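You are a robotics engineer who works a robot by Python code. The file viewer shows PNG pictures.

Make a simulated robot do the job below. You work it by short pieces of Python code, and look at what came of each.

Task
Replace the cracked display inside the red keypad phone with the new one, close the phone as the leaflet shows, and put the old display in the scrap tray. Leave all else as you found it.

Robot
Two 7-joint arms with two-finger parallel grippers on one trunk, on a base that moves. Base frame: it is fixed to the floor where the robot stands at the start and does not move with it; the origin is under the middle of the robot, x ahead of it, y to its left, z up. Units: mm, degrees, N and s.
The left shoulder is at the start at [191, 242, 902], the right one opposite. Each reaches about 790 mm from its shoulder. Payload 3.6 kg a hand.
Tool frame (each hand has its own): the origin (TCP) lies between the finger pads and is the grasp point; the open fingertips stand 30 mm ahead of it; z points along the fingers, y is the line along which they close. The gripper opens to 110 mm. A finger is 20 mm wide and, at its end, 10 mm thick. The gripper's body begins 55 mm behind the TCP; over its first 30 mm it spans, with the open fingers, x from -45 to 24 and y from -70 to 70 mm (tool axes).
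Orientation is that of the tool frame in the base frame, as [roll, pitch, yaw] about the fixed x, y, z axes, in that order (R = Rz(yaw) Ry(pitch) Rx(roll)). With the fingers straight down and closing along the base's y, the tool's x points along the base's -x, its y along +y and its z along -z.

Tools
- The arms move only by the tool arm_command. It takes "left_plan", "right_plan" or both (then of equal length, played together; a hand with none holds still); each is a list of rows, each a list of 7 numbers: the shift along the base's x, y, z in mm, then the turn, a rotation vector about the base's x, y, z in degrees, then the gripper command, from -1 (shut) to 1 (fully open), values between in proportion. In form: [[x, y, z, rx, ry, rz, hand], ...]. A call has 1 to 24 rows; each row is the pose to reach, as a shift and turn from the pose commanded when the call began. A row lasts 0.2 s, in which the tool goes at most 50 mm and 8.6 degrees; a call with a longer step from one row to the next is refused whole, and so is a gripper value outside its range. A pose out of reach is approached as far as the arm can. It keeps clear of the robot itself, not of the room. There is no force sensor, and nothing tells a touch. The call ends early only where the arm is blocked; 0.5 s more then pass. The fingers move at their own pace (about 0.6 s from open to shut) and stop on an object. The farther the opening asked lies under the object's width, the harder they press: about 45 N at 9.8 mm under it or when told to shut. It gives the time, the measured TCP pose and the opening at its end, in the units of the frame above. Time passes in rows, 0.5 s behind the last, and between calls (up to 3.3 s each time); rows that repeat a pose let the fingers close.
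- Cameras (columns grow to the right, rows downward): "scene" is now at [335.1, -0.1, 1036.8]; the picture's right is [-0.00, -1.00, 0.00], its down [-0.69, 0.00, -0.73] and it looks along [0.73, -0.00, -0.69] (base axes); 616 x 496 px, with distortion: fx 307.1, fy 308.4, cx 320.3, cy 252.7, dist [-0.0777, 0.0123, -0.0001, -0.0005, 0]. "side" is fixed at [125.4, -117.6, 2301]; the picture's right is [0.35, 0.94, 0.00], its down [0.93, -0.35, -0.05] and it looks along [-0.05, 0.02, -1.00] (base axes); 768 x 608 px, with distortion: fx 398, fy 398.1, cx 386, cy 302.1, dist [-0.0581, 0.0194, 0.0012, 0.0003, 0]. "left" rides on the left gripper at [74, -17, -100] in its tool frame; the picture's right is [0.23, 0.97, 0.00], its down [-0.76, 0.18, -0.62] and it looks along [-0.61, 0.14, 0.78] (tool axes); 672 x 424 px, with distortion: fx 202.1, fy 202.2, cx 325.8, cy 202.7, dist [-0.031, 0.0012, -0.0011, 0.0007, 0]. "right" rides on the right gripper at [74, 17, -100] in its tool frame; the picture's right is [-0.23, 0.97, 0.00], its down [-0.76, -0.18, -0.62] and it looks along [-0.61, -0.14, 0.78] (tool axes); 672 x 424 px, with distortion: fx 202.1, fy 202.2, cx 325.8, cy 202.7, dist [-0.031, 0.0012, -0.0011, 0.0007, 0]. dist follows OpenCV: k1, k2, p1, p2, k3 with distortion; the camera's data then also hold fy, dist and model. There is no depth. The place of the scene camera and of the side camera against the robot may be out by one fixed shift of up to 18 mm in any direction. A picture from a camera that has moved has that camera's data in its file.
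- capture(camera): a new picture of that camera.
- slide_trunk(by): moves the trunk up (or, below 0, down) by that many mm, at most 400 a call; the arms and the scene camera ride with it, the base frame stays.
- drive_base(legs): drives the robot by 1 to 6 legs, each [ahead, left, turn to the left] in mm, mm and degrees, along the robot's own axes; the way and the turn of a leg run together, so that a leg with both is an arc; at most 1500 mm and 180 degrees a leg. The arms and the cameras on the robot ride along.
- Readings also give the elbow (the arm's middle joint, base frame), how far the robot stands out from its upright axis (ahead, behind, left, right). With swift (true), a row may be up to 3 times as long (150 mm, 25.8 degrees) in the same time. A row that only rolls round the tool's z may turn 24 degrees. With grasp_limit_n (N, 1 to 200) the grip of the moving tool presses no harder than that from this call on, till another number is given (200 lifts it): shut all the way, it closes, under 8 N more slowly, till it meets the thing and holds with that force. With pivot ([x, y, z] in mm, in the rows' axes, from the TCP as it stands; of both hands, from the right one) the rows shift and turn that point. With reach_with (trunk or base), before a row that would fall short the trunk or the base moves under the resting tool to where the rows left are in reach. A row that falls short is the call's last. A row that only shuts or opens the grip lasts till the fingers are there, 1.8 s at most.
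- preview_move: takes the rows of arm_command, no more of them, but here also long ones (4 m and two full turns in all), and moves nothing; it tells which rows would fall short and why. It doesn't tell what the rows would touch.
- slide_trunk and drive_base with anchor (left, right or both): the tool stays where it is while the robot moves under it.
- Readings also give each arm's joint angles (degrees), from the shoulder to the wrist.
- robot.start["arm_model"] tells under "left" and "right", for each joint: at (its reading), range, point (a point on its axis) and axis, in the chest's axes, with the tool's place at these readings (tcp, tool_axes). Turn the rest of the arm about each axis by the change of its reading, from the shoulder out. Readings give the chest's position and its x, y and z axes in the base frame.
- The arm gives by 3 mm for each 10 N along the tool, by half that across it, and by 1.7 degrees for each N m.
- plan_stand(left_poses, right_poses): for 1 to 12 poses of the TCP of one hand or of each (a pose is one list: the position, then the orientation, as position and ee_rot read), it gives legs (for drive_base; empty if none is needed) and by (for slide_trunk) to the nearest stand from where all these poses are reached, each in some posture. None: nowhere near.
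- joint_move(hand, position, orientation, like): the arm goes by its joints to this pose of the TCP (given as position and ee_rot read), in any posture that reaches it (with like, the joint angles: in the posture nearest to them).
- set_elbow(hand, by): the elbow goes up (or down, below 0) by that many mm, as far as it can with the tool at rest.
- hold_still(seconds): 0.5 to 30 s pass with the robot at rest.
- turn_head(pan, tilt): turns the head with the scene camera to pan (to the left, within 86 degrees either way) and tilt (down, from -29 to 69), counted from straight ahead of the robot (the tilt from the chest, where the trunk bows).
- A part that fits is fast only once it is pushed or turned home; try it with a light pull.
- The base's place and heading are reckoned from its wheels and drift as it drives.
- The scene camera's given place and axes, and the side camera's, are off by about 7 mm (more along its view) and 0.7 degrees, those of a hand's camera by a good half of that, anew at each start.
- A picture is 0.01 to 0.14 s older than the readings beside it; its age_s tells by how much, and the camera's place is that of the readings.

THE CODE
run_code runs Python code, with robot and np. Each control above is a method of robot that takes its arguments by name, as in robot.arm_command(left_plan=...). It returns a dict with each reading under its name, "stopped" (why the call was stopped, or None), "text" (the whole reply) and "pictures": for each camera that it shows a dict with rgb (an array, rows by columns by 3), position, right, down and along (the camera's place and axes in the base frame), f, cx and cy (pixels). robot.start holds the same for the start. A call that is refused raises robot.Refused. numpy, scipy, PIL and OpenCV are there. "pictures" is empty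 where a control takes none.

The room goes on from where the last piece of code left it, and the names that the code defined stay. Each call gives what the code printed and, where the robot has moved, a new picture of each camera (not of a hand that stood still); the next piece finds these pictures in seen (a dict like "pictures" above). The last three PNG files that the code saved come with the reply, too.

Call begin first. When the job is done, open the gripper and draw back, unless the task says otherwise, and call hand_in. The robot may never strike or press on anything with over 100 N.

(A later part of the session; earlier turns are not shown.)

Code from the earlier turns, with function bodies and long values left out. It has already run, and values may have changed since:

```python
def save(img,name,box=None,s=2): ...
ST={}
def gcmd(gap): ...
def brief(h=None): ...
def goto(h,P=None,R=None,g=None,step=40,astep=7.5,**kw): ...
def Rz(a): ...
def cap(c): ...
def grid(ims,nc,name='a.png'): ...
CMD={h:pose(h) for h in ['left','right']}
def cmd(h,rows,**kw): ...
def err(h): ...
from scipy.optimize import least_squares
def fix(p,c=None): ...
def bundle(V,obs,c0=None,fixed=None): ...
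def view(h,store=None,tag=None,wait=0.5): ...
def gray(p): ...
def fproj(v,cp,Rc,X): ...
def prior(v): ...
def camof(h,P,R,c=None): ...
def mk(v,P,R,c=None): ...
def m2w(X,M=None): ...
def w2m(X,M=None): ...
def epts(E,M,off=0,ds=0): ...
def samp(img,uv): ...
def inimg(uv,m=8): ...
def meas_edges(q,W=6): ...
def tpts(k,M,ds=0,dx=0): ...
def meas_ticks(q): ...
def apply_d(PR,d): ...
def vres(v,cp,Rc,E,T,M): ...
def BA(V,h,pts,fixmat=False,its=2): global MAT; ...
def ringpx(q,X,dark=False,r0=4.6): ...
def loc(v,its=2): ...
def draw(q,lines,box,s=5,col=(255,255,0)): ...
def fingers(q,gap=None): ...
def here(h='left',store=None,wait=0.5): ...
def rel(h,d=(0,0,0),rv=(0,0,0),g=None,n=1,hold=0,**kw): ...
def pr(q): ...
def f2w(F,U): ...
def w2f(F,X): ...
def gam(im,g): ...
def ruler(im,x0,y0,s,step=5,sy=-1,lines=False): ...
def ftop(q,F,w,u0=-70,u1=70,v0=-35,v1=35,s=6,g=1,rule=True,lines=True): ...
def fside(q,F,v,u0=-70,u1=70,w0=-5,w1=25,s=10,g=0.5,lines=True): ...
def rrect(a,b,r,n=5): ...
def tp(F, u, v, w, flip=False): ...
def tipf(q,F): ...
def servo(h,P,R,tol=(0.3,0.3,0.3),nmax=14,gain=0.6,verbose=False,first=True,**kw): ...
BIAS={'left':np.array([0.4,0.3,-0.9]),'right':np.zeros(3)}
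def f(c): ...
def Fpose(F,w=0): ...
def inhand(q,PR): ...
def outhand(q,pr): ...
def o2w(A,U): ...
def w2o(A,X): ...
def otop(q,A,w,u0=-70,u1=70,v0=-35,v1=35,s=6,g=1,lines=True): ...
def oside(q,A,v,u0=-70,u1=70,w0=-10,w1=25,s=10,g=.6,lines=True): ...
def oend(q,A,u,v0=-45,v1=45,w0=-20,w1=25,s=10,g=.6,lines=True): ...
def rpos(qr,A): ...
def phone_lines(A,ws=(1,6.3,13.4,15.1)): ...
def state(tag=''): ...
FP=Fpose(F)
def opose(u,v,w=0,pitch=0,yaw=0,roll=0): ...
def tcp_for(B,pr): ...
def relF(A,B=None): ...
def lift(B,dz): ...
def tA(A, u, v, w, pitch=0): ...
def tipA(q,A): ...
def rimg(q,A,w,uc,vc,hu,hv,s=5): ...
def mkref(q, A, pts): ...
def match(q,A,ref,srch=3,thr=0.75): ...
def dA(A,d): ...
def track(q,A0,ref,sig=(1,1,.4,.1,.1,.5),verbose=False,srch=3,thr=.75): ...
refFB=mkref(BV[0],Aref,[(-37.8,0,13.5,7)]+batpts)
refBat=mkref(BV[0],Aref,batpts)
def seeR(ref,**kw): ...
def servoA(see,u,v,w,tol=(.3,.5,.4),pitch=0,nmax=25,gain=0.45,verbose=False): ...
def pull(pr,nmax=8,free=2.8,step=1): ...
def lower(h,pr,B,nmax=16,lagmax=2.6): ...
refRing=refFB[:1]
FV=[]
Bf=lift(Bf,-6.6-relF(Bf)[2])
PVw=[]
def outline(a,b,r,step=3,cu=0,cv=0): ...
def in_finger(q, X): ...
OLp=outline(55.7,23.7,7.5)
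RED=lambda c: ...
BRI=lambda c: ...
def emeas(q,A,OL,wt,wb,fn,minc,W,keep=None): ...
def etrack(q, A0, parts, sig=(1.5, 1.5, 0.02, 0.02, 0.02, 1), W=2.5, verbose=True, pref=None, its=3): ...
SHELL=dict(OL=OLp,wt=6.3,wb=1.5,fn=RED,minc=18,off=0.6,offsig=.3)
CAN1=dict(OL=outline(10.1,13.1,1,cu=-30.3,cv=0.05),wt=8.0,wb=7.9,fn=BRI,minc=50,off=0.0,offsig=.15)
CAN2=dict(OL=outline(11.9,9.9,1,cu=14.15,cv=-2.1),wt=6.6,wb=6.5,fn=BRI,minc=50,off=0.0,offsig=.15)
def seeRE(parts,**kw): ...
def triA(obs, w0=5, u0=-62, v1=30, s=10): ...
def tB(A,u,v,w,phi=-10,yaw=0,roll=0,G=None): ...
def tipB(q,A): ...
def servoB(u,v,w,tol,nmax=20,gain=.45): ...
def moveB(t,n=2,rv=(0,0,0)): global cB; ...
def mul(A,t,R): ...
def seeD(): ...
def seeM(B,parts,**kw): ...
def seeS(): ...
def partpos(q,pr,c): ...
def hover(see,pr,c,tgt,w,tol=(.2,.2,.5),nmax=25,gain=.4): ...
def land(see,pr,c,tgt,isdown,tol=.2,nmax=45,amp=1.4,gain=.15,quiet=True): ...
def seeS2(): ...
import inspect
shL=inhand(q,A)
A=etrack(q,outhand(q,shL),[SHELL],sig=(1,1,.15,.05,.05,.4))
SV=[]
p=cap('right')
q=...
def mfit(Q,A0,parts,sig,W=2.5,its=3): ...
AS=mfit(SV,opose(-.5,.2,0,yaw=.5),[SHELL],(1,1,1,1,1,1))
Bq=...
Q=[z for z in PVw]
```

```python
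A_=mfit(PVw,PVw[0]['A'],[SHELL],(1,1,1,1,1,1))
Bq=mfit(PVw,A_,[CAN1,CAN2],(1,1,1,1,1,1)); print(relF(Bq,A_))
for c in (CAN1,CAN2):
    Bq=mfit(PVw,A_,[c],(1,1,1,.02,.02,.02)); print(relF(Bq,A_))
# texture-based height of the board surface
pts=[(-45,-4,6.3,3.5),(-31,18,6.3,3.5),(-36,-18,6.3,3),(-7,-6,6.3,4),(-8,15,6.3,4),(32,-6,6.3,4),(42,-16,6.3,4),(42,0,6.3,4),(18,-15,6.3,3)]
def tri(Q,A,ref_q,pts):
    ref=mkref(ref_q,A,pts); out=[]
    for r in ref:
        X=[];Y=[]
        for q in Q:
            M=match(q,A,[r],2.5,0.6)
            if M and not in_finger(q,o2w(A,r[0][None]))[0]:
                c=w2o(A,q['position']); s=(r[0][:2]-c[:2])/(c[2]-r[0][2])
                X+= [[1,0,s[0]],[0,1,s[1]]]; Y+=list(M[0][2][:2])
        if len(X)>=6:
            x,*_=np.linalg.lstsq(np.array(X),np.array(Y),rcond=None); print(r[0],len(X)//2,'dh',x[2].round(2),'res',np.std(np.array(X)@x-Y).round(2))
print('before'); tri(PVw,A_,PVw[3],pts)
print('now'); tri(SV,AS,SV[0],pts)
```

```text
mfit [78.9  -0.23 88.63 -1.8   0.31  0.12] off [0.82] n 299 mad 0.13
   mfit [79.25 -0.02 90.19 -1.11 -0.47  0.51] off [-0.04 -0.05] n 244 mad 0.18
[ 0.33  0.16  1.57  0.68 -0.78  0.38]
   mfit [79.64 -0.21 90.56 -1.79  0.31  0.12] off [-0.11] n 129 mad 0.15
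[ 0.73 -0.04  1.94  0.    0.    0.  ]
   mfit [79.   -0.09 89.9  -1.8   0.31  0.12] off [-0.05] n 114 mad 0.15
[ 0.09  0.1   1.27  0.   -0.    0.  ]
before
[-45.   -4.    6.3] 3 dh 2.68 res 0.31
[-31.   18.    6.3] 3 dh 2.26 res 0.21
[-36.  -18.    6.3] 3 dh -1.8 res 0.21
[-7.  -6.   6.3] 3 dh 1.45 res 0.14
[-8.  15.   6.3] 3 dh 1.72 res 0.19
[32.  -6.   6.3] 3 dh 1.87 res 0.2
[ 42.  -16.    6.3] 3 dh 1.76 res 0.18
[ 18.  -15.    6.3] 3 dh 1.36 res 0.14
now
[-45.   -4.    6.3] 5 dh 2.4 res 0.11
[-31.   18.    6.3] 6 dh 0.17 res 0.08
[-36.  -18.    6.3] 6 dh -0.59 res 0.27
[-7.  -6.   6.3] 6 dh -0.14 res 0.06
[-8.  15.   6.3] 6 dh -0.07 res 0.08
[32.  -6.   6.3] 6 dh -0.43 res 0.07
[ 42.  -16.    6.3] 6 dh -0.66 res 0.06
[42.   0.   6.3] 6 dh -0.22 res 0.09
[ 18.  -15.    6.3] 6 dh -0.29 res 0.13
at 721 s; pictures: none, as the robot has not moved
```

```python
AS=opose(-0.55,0.2,0,yaw=0.5)
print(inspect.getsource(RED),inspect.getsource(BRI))
print(np.round(np.c_[OLp[0],OLp[1]][::4],1))
print(relF(Bf),[ (r[0],r[1]) for r in refFB],[ (r[0],r[1]) for r in refRing],[ (r[0],r[1]) for r in refBat])
print(type(FV),len(FV),[('A' in z) for z in FV])
FM=[]
for (u,v,w) in [(10,0,45),(-25,0,45),(-9,0,30)]:
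    goto('left',*tA(Bf,u,v,w),g=gcmd(70)); q=here(store=FM)
grid([otop(z,Bf,13.4,-62,62,-30,30,s=8,g=.6,lines=False) for z in FM[1:]],1,'a.png')
```

```text
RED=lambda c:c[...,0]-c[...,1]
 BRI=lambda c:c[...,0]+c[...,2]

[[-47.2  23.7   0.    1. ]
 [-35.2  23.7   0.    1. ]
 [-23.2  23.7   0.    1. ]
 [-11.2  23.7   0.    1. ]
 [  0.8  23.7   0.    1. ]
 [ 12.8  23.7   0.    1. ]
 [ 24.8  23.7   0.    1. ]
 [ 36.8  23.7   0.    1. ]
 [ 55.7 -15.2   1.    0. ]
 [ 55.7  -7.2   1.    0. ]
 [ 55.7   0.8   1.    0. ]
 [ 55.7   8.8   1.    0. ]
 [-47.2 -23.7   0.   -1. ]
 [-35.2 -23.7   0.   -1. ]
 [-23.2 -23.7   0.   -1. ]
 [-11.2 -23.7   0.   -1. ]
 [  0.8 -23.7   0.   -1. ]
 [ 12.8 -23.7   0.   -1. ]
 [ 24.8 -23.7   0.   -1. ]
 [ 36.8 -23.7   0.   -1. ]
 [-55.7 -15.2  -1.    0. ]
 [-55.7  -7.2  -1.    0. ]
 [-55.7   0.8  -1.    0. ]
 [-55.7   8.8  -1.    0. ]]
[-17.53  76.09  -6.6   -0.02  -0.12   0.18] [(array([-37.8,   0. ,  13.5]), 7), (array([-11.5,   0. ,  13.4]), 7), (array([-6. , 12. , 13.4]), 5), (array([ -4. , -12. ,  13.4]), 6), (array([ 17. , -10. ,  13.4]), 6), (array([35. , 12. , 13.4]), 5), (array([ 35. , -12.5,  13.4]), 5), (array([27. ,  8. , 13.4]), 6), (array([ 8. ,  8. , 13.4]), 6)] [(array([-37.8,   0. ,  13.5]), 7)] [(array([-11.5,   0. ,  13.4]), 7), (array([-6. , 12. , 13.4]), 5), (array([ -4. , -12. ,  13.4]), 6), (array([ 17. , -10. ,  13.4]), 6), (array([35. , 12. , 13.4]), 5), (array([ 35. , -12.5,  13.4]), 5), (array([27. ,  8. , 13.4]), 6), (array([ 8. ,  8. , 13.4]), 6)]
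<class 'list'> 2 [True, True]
at 724 s; pictures: scene, left, side, a.png
```

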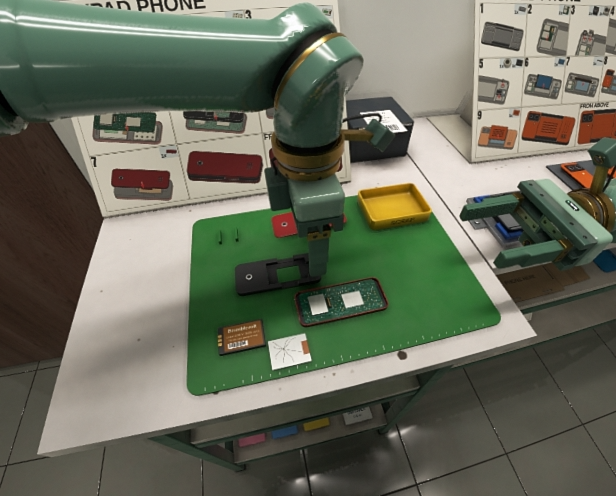

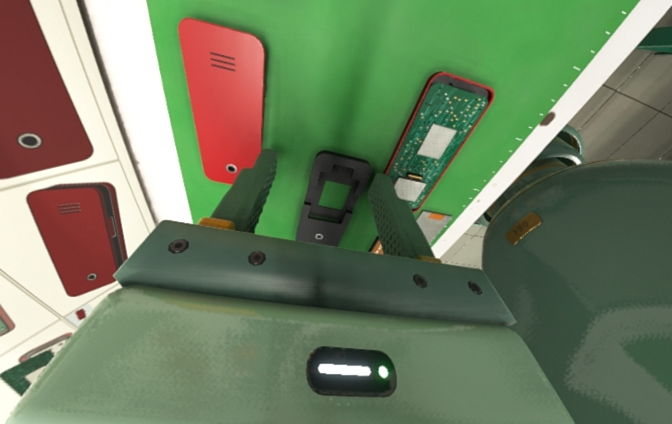

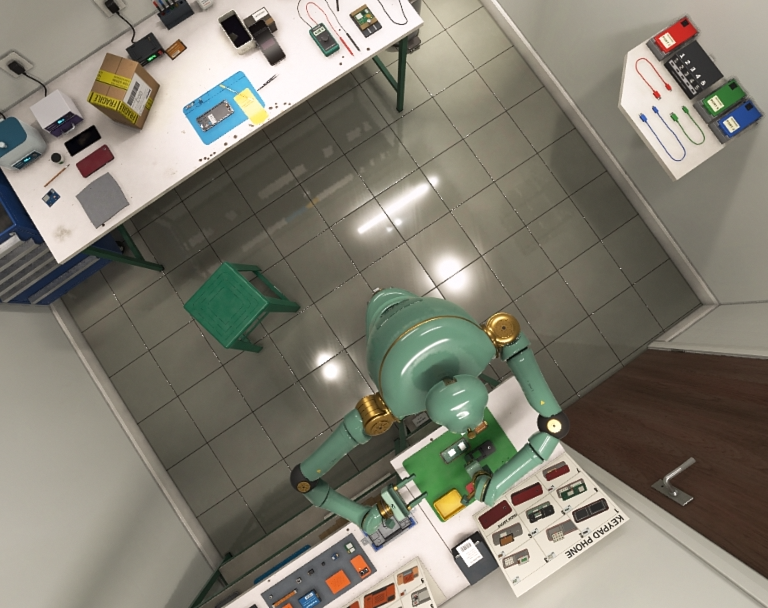

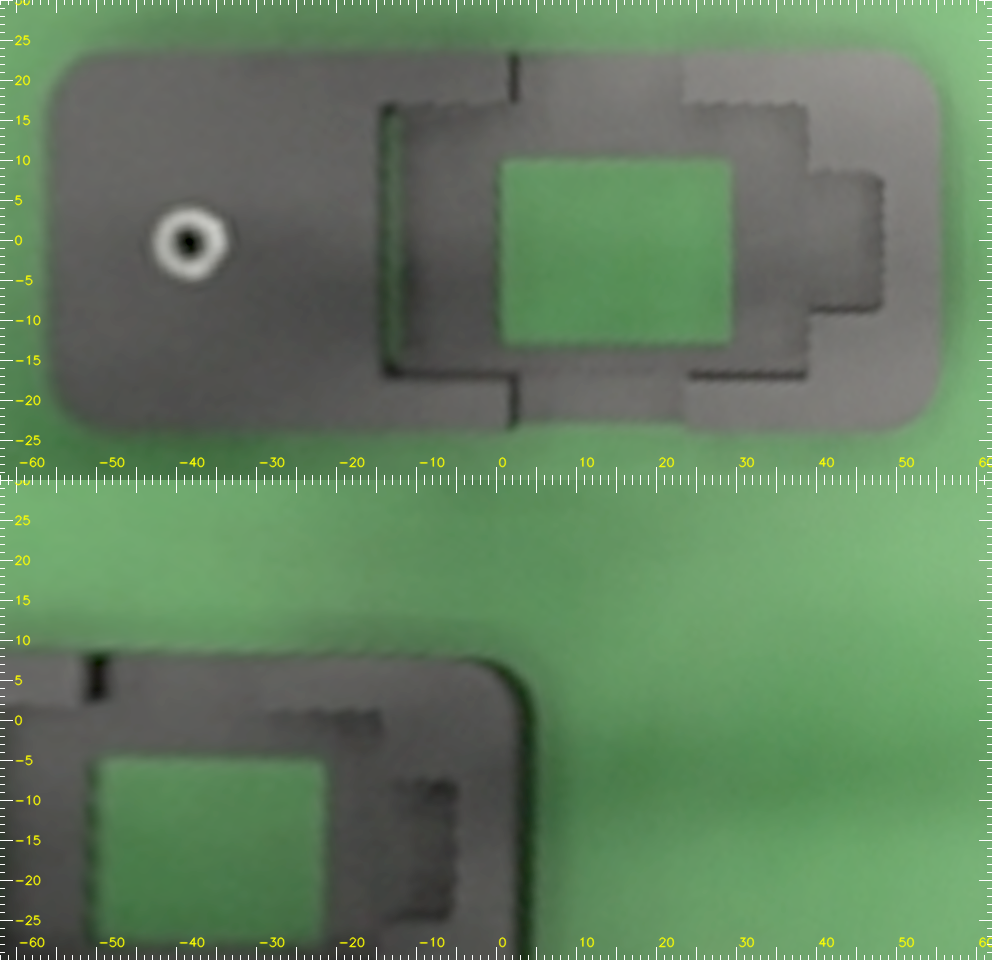

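```python
for z in FM: print(tipA(z,Bf),z['J'],z['n'],z['d'],z.get('age_s'))
print(ST['text'][:1500] if 'text' in ST else ST.keys())
q=here(store=FM)
grid([FM[0]['rgb'],FM[1]['rgb'],FM[2]['rgb'],FM[3]['rgb']],2,'a.png')
grid([otop(q,FP,4,-190,100,-80,190,s=3.5,g=.8,lines=False)],1,'b.png')
p=cap('right'); save(p['rgb'],'c.png',(240,80,520,240),s=4)
```

```text
[13.51  0.31 44.76 -0.08  0.13  0.32] [124.4, -5.2, -102.6, 76.0, -100.6, 96.8, -39.8] (67, 18) [ 0.12  0.32  0.02  0.02 -0.02 -0.02] 0.023
[-21.81   0.3   44.79  -0.11   0.16   0.31] [125.0, 1.5, -102.9, 83.7, -101.1, 95.8, -38.4] (66, 21) [ 0.39  0.75  0.22 -0.04 -0.04  0.01] 0.042
[-5.03 -1.01 30.32 -0.09  0.15  0.29] [123.2, -1.7, -103.4, 80.9, -101.7, 94.8, -37.6] (65, 17) [ 0.38  0.49 -0.55  0.   -0.05  0.02] 0.022
dict_keys(['stopped', 'time_s', 'left_position', 'left_ee_rot', 'left_finger_gap', 'left_joint angles', 'left_elbow', 'right_position', 'right_ee_rot', 'right_finger_gap', 'right_joint angles', 'right_elbow', 'trunk travel left (down, up)', 'robot x, y, heading', 'stands out', 'chest position', 'chest axes', 'head pan, tilt', "left joints allow a turn about the tool's z of", 'left hand out of reach, approached as far as the arm can', "right joints allow a turn about the tool's z of", 'the left hand was carried 22.0 mm aside', 'right hand out of reach, approached as far as the arm can'])
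at 725 s; pictures: scene, side, a.png, b.png, c.png
```

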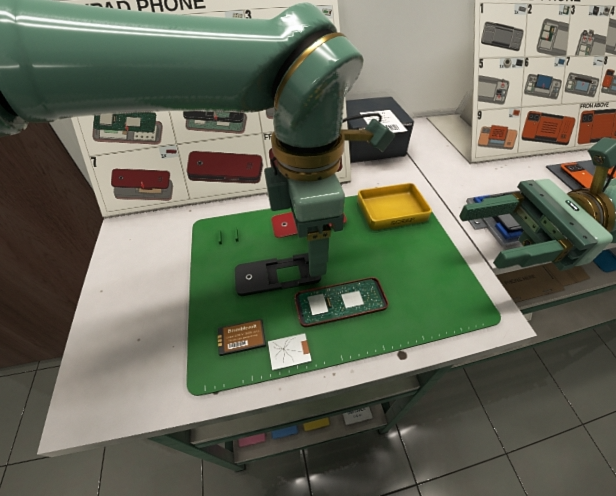

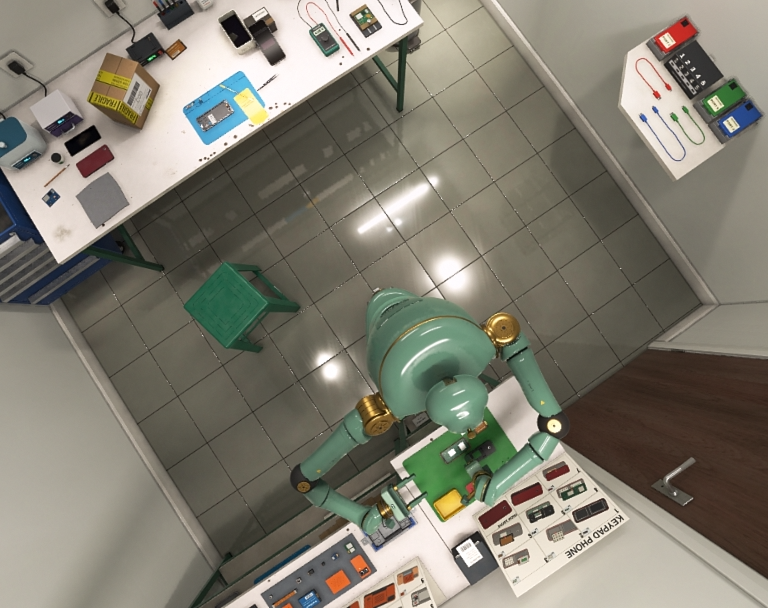

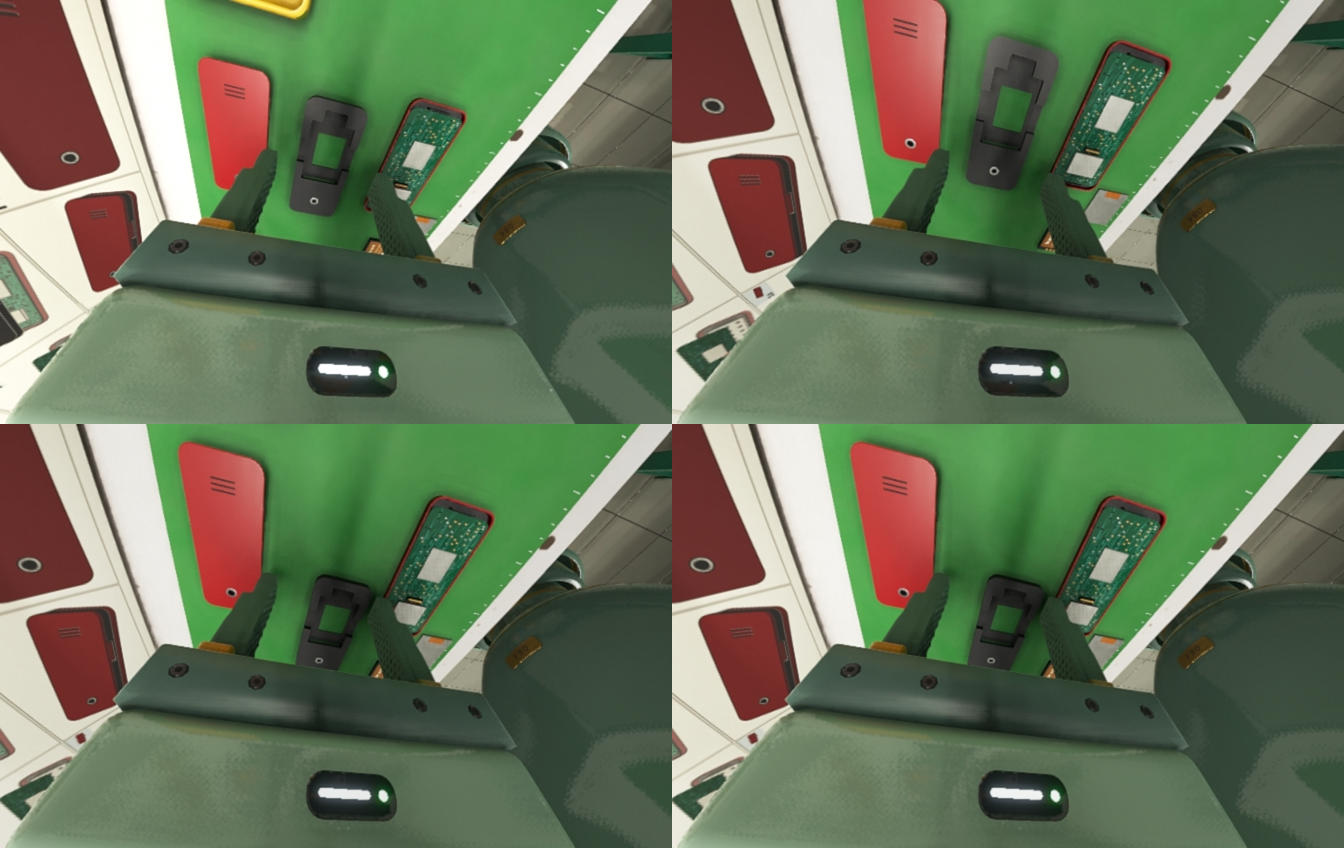

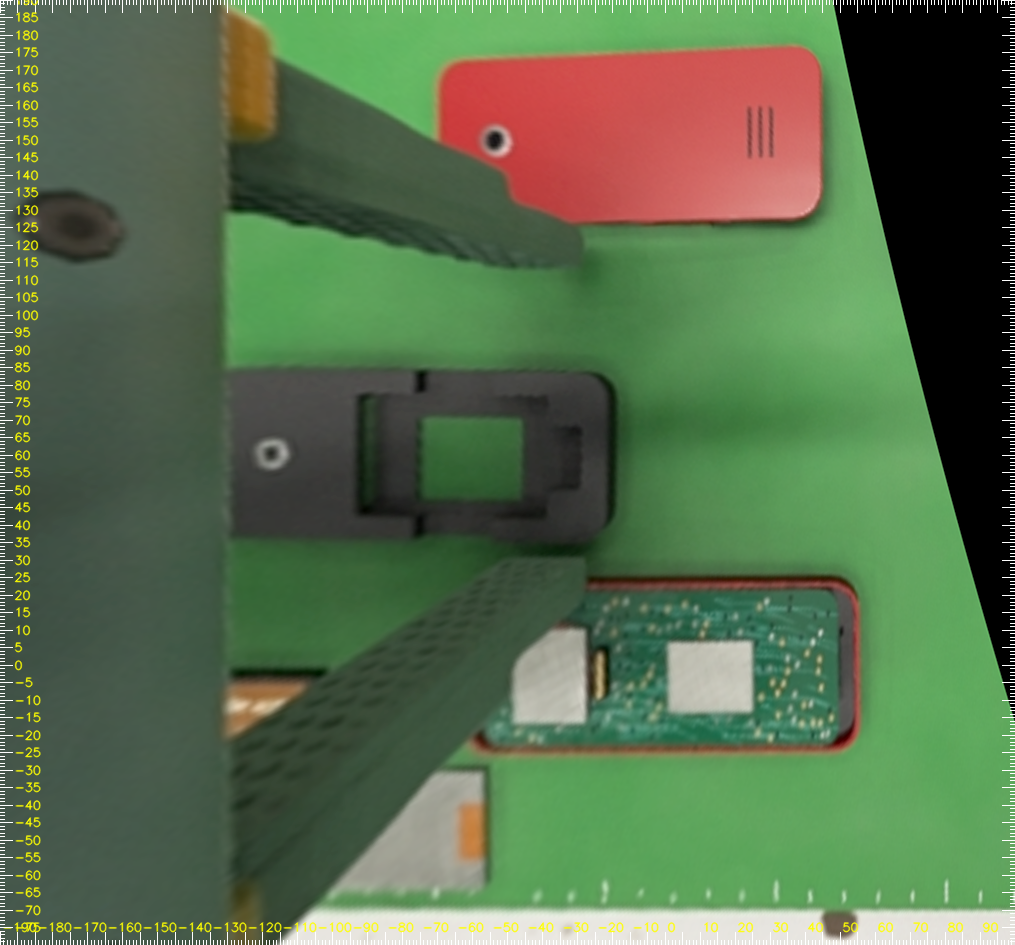

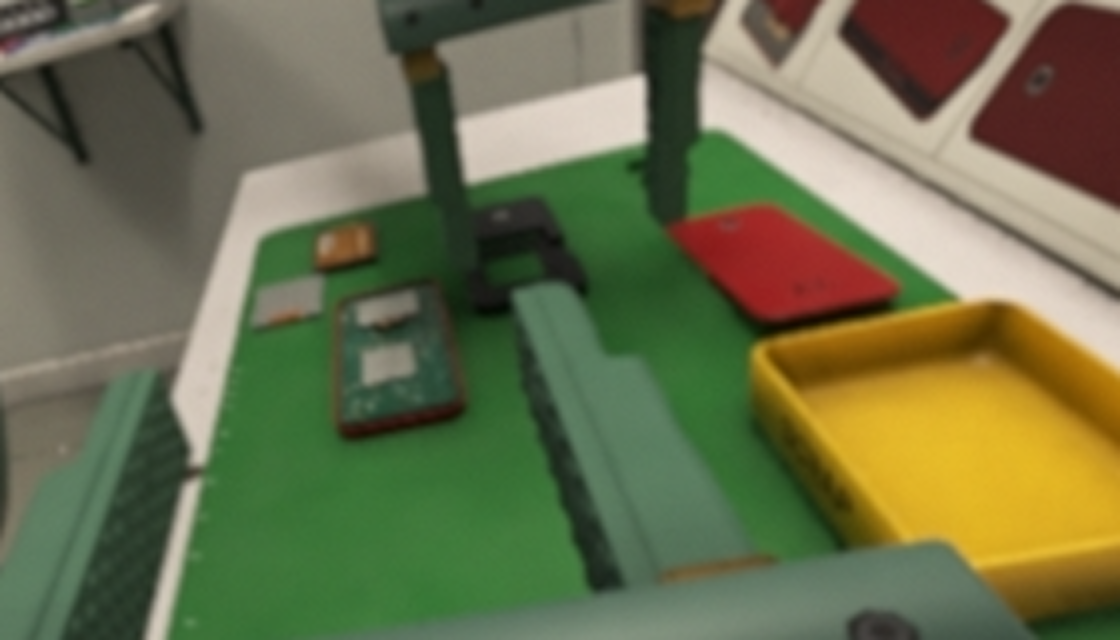

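```python
print(CMD['left'][0],ST['left_position'],q['T'][0],ST['robot x, y, heading'],ST['chest position'],BIAS)
GRN=lambda c:(c[...,0]+c[...,2])/2-c[...,1]
FRAME=dict(OL=OLp,wt=13.4,wb=6.6,fn=GRN,minc=14,off=0.2,offsig=.3,keep=lambda U:~((U[:,0]>-1)&(U[:,0]<26)))
A_=mfit(FM[:2],Bf,[FRAME],(1,1,.02,.02,.02,1))
Bf_old=A_
Bf=opose(-71.6,60.5,-6.6,yaw=0.2)
FM=[]
goto('left',*tA(Bf_old,-9,0,45))
for (u,v,w) in [(-12,0,45),(-30,0,45)]:
    goto('left',*tA(Bf,u,v,w),g=gcmd(70),step=25); q=here(store=FM); print(tipA(q,Bf))
Bf=mfit(FM,Bf,[FRAME],(3,3,.02,.02,.02,2),W=3)
grid([otop(z,Bf,13.4,-62,62,-30,30,s=8,g=.6,lines=False) for z in FM],1,'a.png')
```

```text
[706.27  -7.77 856.43] [706.5, -12.5, 857.6] [706.36 -11.92 856.79] [186.5, -58.9, 12.7] [299.2, -32.3, 1028.2] {'left': array([ 0.4,  0. , -0.7]), 'right': array([0., 0., 0.])}
   mfit [-17.91  75.85  -6.6   -0.02  -0.12   0.25] off [0.34] n 140 mad 0.06
[-12.55  -0.41  46.03  -0.09  -0.01   0.29]
[-30.49  -0.06  46.01  -0.07   0.03   0.27]
   mfit [-71.32  60.33  -6.6   -0.    -0.    -0.8 ] off [0.31] n 156 mad 0.07
at 728 s; pictures: scene, left, side, a.png
```

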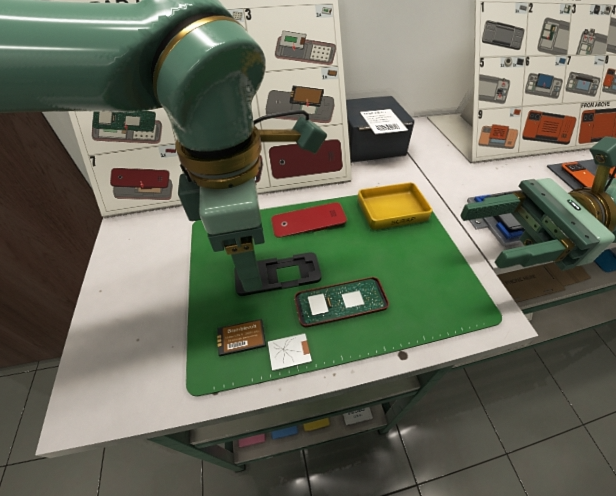

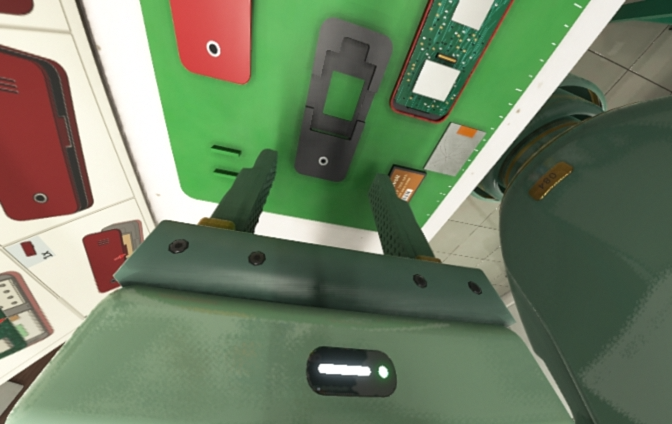

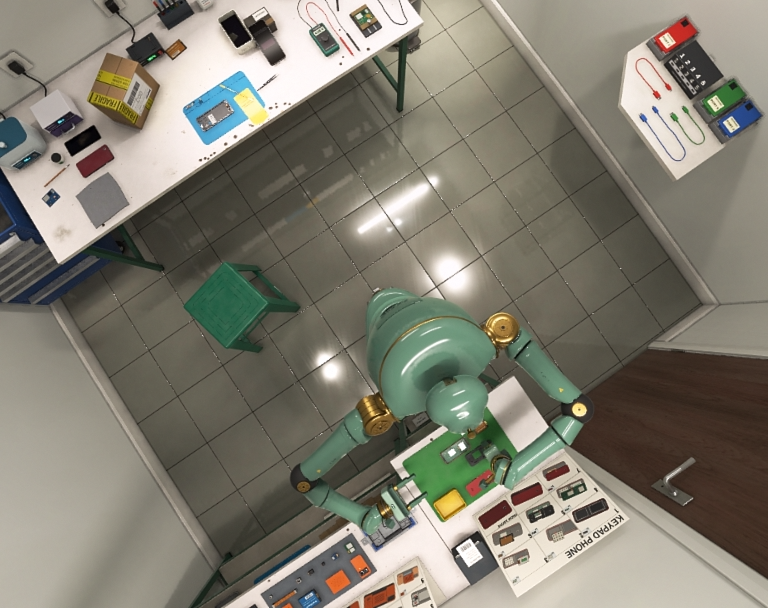

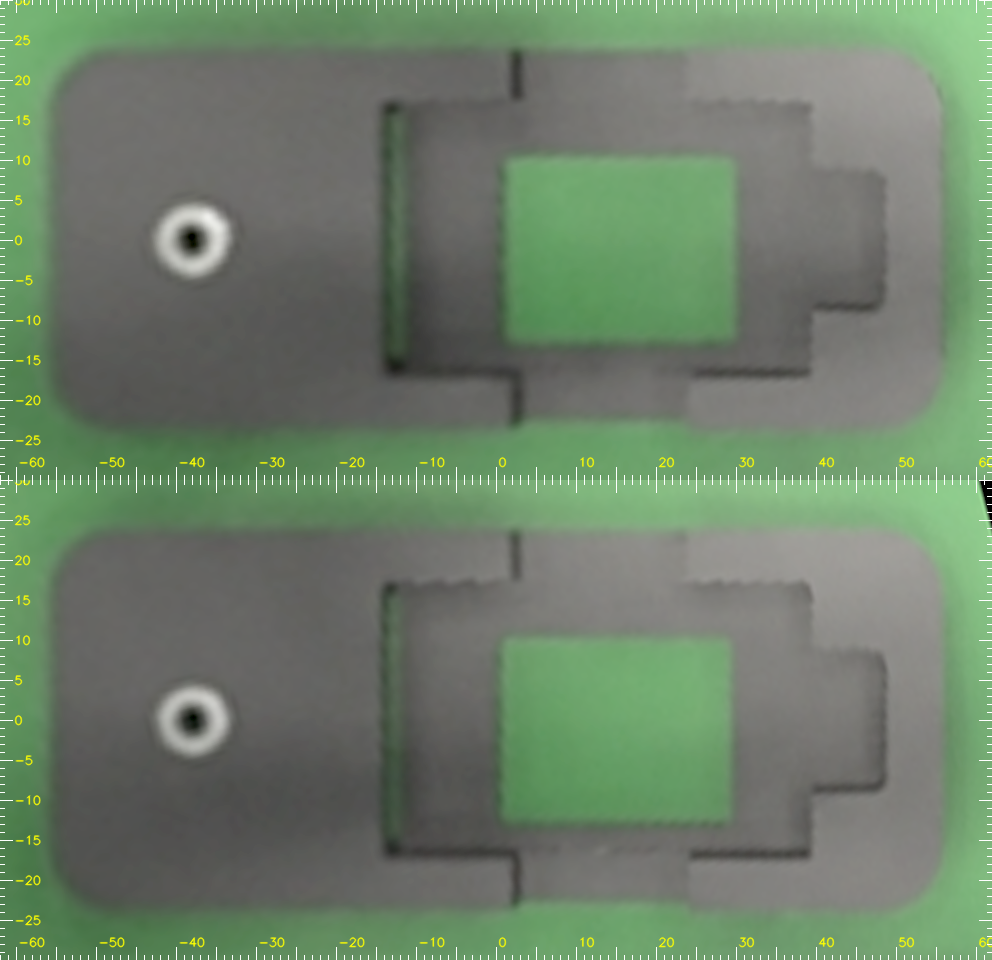

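```python
seeF=seeM(Bf,[FRAME],sig=(1,1,.02,.02,.02,.6),verbose=False)
goto('left',*tA(Bf,-9,0,24),g=gcmd(58),step=20)
q=seeF(); print(relF(q['A']),tipA(q,q['A']))
assert abs(relF(q['A'],Bf)[:2]).max()<1
q=servoA(seeF,-9,0,14,tol=(.8,.6,.8))
q=servoA(seeF,-9,0,8.6,tol=(.8,.3,.35))
print(relF(q['A']))
brief()
```

```text
[-71.53  60.32  -6.6   -0.    -0.    -0.7 ] [-9.12 -1.1  24.33 -0.28  0.16  0.03]
servoA 2 [-8.84 -0.07 13.56 -0.28  0.18  0.08]
servoA 7 [-9.78 -0.04  8.57 -0.29  0.15  0.07]
[-71.41  60.32  -6.6   -0.    -0.    -0.73]
left [678.0, 42.0, 833.9] [179.7, 0.2, -76.8] gap 57.9 J [122.0, 9.3, -104.2, 95.6, -105.2, 92.3, -33.7] elb [559.3, 296.3, 1083.6] t 738.9
right [685.0, -237.1, 889.2] [-59.7, -89.6, -16.2] gap 64.5 J [62.7, 83.1, -64.1, 104.5, -27.7, 83.8, -133.2] elb [488.9, -551.4, 984.1] t 738.9
at 739 s; pictures: scene, left, side
```

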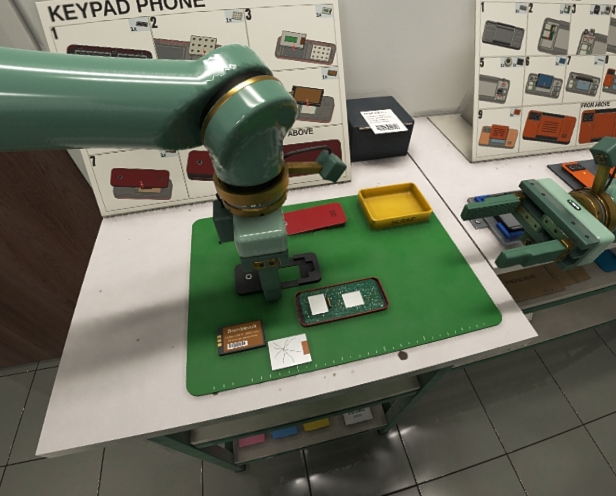

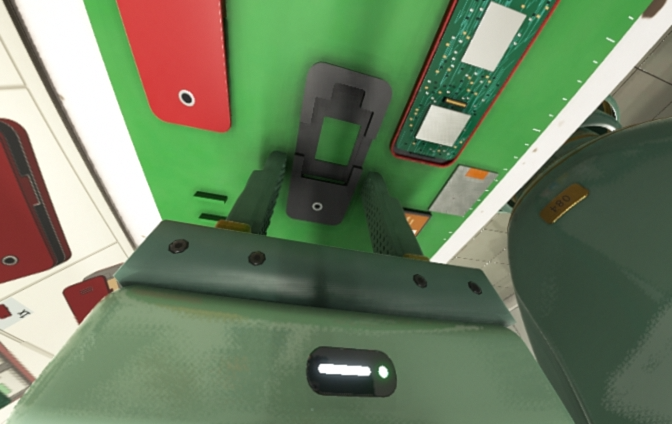

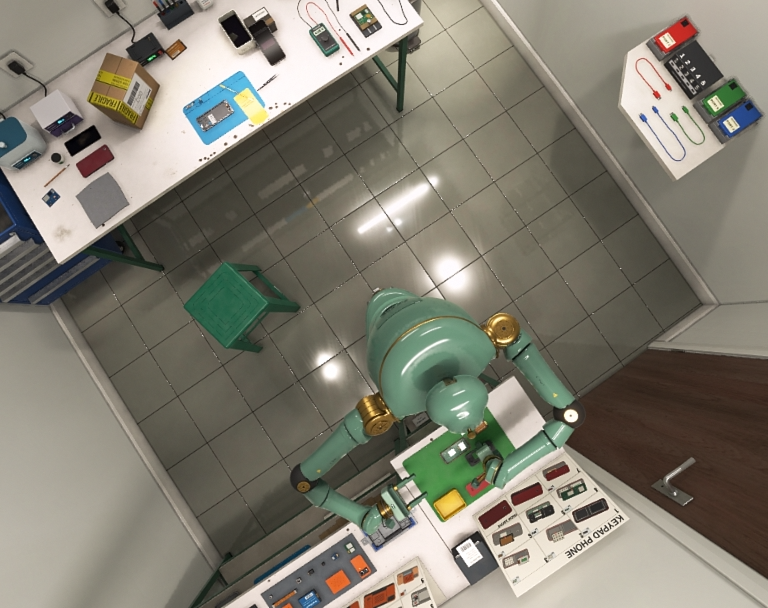

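```python
rel('left',g=gcmd(52),hold=1)
rel('left',g=-1,hold=6,grasp_limit_n=30)
q=here(); A=etrack(q,Bf,[FRAME],sig=(1,1,.02,.02,.02,.6)); print(relF(A),tipA(q,A),ST['left_finger_gap']); frL=inhand(q,A)
rel('left',[0,0,6],n=3); rel('left',[0,0,24],n=3)
q=here(); A=etrack(q,outhand(q,frL),[FRAME],sig=(1,1,.02,.02,.02,.6)); print(relF(A),tipA(q,A),ST['left_finger_gap'])
A2=track(q,A,refRing,sig=(1,1,.01,.01,.01,.01),verbose=True)
frL=inhand(q,A)
grid([otop(q,A,13.4,-62,62,-30,30,s=8,g=.6,lines=False)],1,'a.png')
```

```text
etrack d [-0.28 -0.54  0.    0.    0.    0.06  0.39] [[0, (16, -0.01), (7, 0.03), (14, 0.01)]] pts 0
[-71.61  59.8   -6.6    0.    -0.    -0.73] [-8.77  0.25  8.45 -0.04  0.11  0.05] 47.3
   etrack d [-0.1   0.03  0.   -0.    0.    0.09  0.25] [[0, (16, 0.04), (7, 0.0), (8, 0.03)]] pts 0
[-71.33  59.57  23.18  -0.02  -0.04  -0.66] [-8.66  0.24  8.45 -0.04  0.1  -0.04] 47.3
   track d [-0.31  0.09  0.   -0.    0.   -0.  ] n 1 / 1 res 0.01 ncc [0.97]
at 745 s; pictures: scene, left, side, a.png
```

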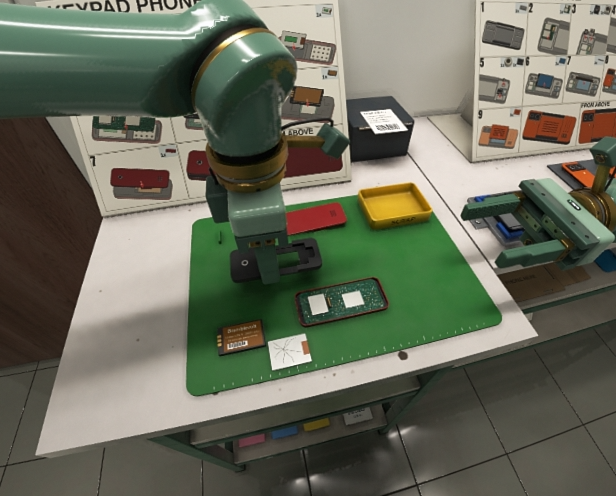

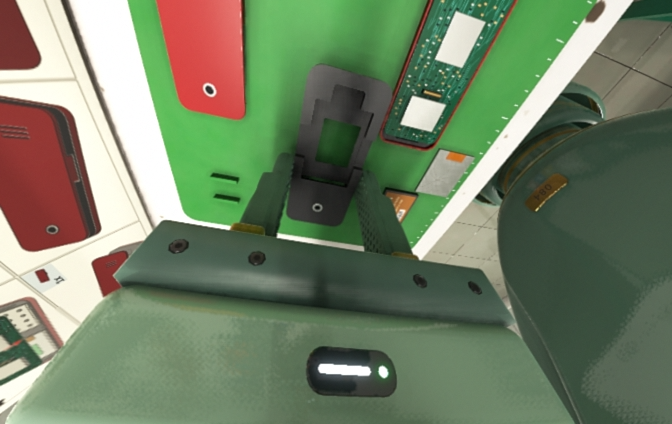

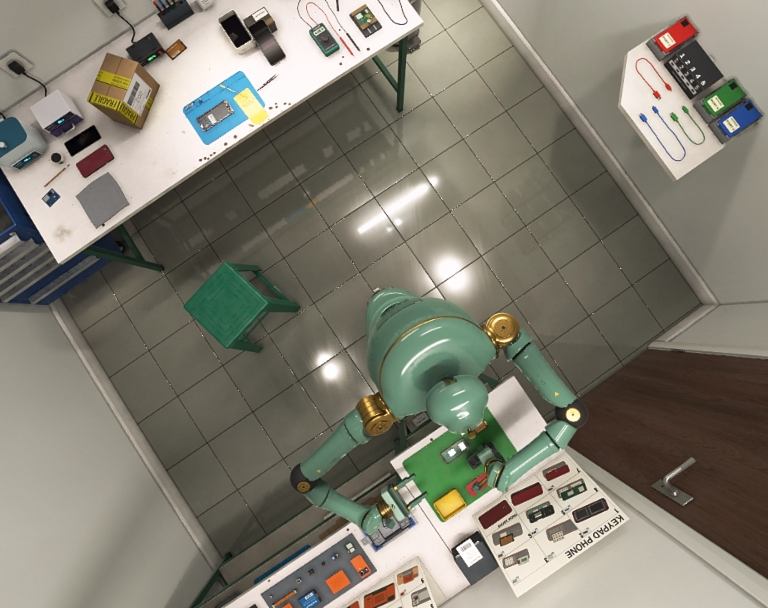

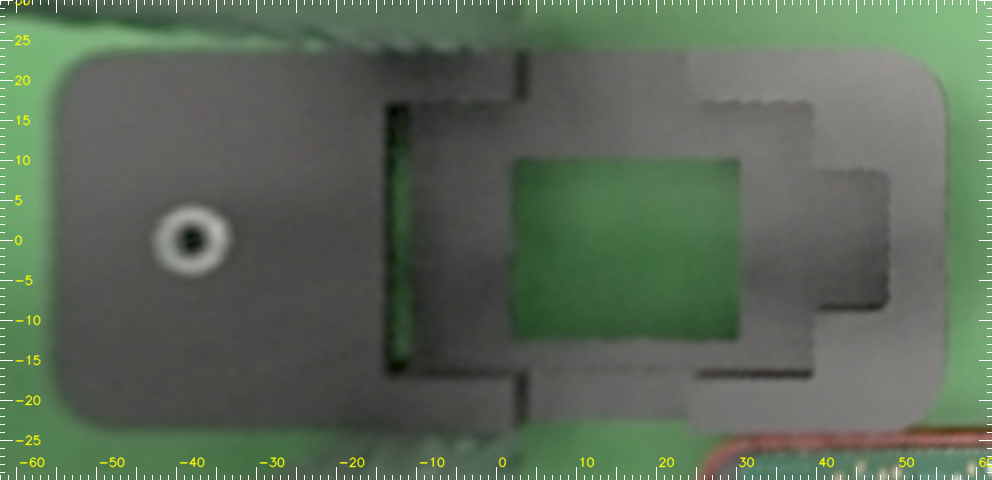

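```python
goto('left',*tcp_for(mul(AS,[0,55,28],Rz(0)),frL),step=25)
q=here(); A_=etrack(q,AS,[SHELL],sig=(1,1,.02,.02,.02,.6)); print('shell',relF(A_))
assert abs(relF(A_,AS)[:2]).max()<0.8
A=etrack(q,outhand(q,frL),[FRAME],sig=(1,1,.02,.02,.02,.6)); print(tipA(q,A))
goto('left',*tcp_for(lift(AS,20),frL),step=20)
def seeAS():
    q=here(); q['A']=AS; return q
cF=np.array([0,0,6.6])
goto('left',*tcp_for(lift(AS,9),frL),step=10)
q=hover(seeAS,frL,cF,np.array([0,0.]),5.5,tol=(.3,.3,.7))
grid([otop(q,AS,6.6,-62,62,-30,30,s=8,g=.6,lines=False)],1,'a.png')
p=cap('right'); save(p['rgb'],'b.png',(280,120,400,210),s=8)
```

```text
etrack d [ 0.   -0.02  0.   -0.    0.    0.01  0.6 ] [[0, 0, 0, (26, 0.0)]] pts 0
shell [-0.55  0.18  0.   -0.    0.    0.51]
   etrack d [ 0.15 -0.02  0.    0.   -0.   -0.18  0.39] [[0, (16, 0.04), (7, 0.01), (13, -0.0)]] pts 0
[-8.81  0.23  8.45 -0.04  0.11  0.14]
hover 25 [-0.03  0.1   4.89 -0.01  0.    0.1 ]
at 772 s; pictures: scene, left, side, a.png, b.png
```

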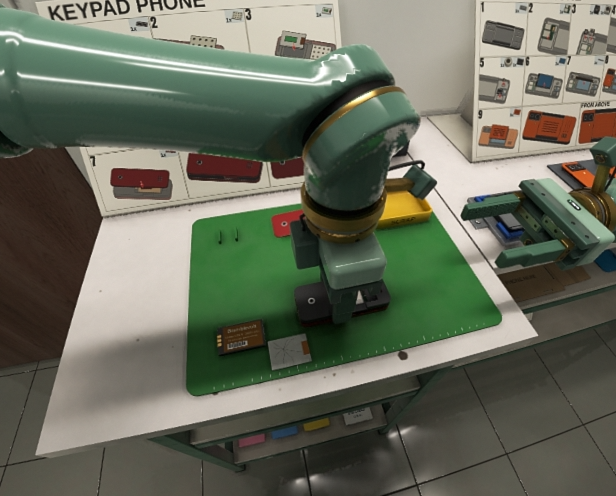

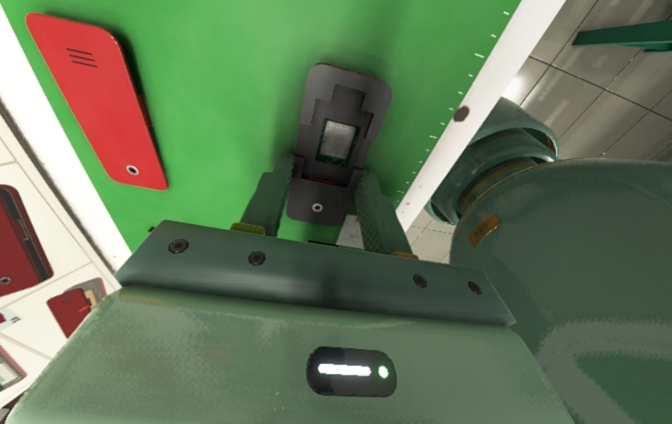

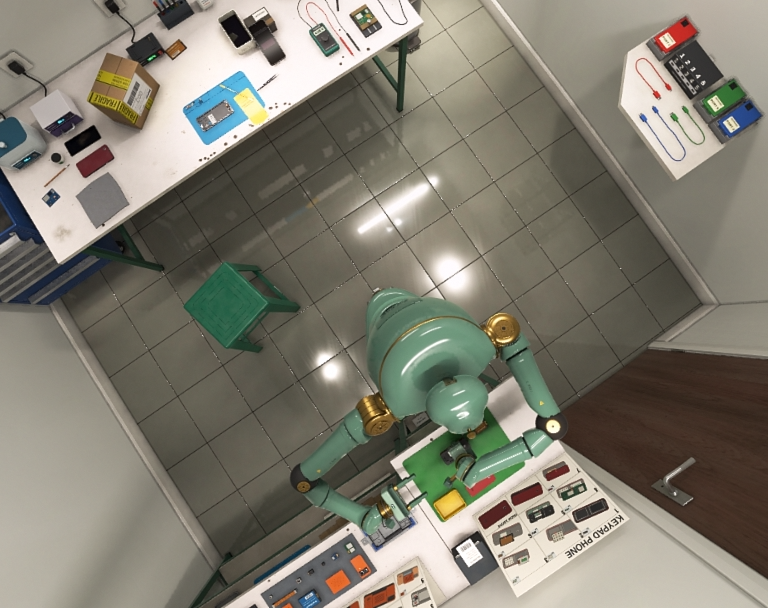

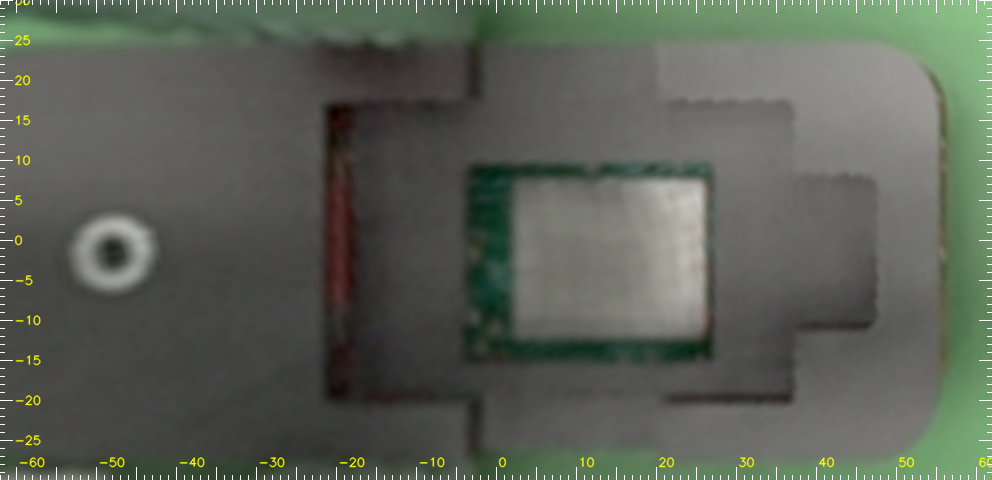

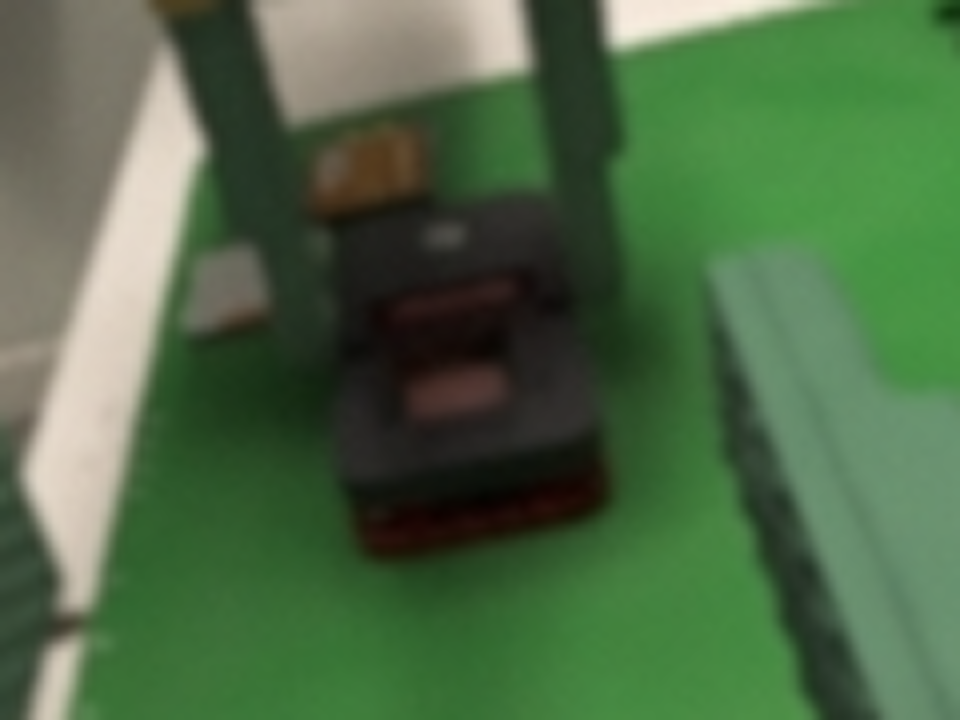

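```python
def lagz(q): return (q['T'][0]-CMD['left'][0])[2].round(2)
q=seeAS(); print(partpos(q,frL,cF),lagz(q))
for k in range(10):
    x=partpos(q,frL,cF); e=-x[:2]
    if x[2]<2.2: break
    rel('left',AS[1].apply([*(e*.3),-1.1])); q=seeAS(); x=partpos(q,frL,cF); print(x,lagz(q))
q,ok=land(seeAS,frL,cF,np.array([0,0.]),lambda q,x:x[2]<0.55,tol=.2,nmax=24,amp=1.0,quiet=False)
print(lagz(q))
Bq=etrack(q,AS,[CAN2],sig=(1,1,.02,.02,.02,.02)); print('can2',relF(Bq,AS))
```

```text
[-0.03  0.12  4.91 -0.01  0.01  0.09] -1.02
[ 0.2   0.71  4.31 -0.06  0.02  0.11] -0.51
[ 0.2   0.76  4.36 -0.07  0.03  0.1 ] 0.64
[ 0.13 -0.06  3.22 -0.1   0.02  0.11] 0.59
[ 0.3  -0.17  1.79 -0.   -0.02  0.1 ] 0.26
down [-0.49  0.14  0.56 -0.04  0.02  0.12]
down [-0.23  0.63 -0.04 -0.04  0.04  0.11]
down [-0.31 -0.23 -0.22 -0.07  0.03  0.13]
down [-0.03 -0.55  0.11 -0.07  0.04  0.11]
down [-0.6   0.1   0.24 -0.02  0.05  0.13]
down [-0.58 -0.35  1.6  -0.    0.02  0.1 ]
down [-0.4   0.24  0.08 -0.07  0.05  0.14]
down [ 1.08 -0.27  0.16 -0.03  0.03  0.11]
down [ 0.26  0.01  1.44 -0.02  0.    0.11]
down [ 0.26 -0.35  0.91 -0.08  0.03  0.12]
down [ 0.16 -0.38 -1.01 -0.    0.    0.14]
down [ 0.64  0.19 -0.95 -0.02 -0.    0.11]
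down [-0.19  0.54 -0.38 -0.05  0.04  0.12]
down [-0.89  0.25  0.4  -0.05  0.03  0.11]
down [-0.64  0.33  0.95 -0.02  0.02  0.09]
down [ 0.32 -0.27 -0.71 -0.07  0.01  0.09]
down [ 0.07 -0.41 -0.39 -0.08  0.03  0.12]
down [-0.73 -0.09 -0.83 -0.07  0.04  0.12]
down [-0.46 -0.32  0.18 -0.08  0.02  0.11]
down [-0.07  0.33  0.11 -0.07  0.04  0.12]
down [-0.13 -0.55  0.69 -0.06  0.03  0.13]
down [ 0.11 -0.08 -0.98 -0.02 -0.    0.11]
landed after 21 [ 0.11 -0.08 -0.98 -0.02 -0.    0.11]
0.74
   etrack d [ 0.26 -0.34 -0.    0.   -0.    0.   -0.03] [[(8, 0.01), (8, -0.01), (7, -0.02), (7, 0.01)]] pts 0
can2 [ 0.26 -0.34 -0.    0.   -0.    0.  ]
at 814 s; pictures: scene, left, side
```

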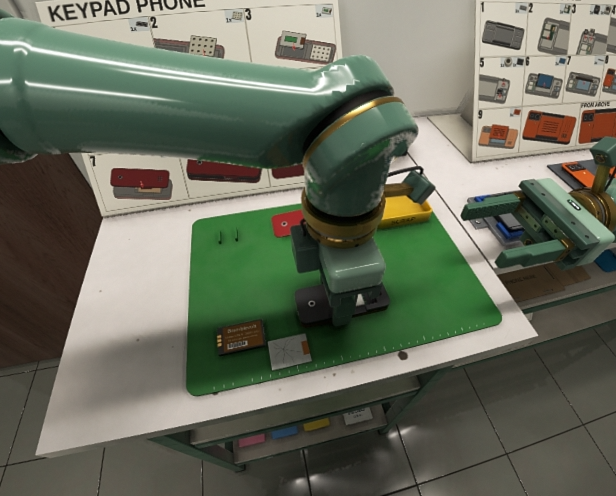

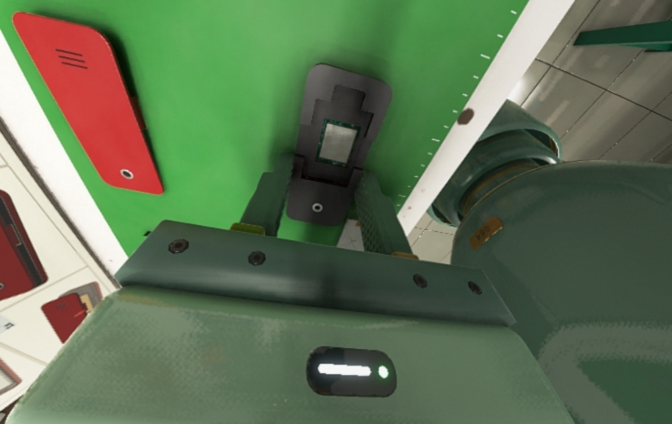

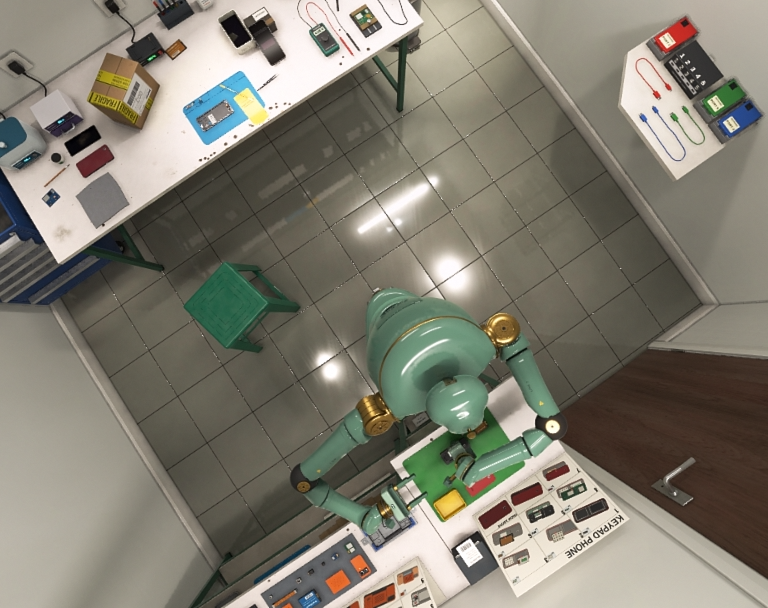

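```python
for k in range(5):
    rel('left',[0,0,-1.2]); q=seeAS(); x=partpos(q,frL,cF)
    A=etrack(q,outhand(q,frL),[FRAME],sig=(1,1,.02,.02,.02,.6),verbose=False)
    Bq=etrack(q,AS,[CAN2],sig=(1,1,.02,.02,.02,.02),verbose=False)
    print(x,lagz(q),'inhand',tipA(q,A)[:2],'can2',relF(Bq,AS)[:2],ST['left_finger_gap'])
p=cap('right'); save(p['rgb'],'b.png',(280,120,400,210),s=8)
grid([otop(q,AS,6.6,-62,62,-30,30,s=8,g=.6,lines=False)],1,'a.png')
```

```text
[ 0.2  -0.33 -1.18  0.11 -0.05  0.11] 1.74 inhand [-8.76  0.29] can2 [ 0.43 -0.55] 47.3
[ 0.23 -0.43 -1.19  0.06 -0.06  0.1 ] 2.92 inhand [-8.72  0.29] can2 [ 0.47 -0.66] 47.3
[-0.08 -0.55 -1.23  0.1  -0.11  0.11] 4.08 inhand [-8.71  0.17] can2 [ 0.16 -0.77] 47.3
[ 0.08 -0.46 -1.33  0.04 -0.07  0.15] 5.18 inhand [-8.65  0.26] can2 [ 0.34 -0.66] 47.3
[ 0.1  -0.31 -1.41  0.07 -0.12  0.1 ] 6.3 inhand [-8.74  0.24] can2 [ 0.39 -0.53] 47.3
at 818 s; pictures: scene, side, b.png, a.png
```

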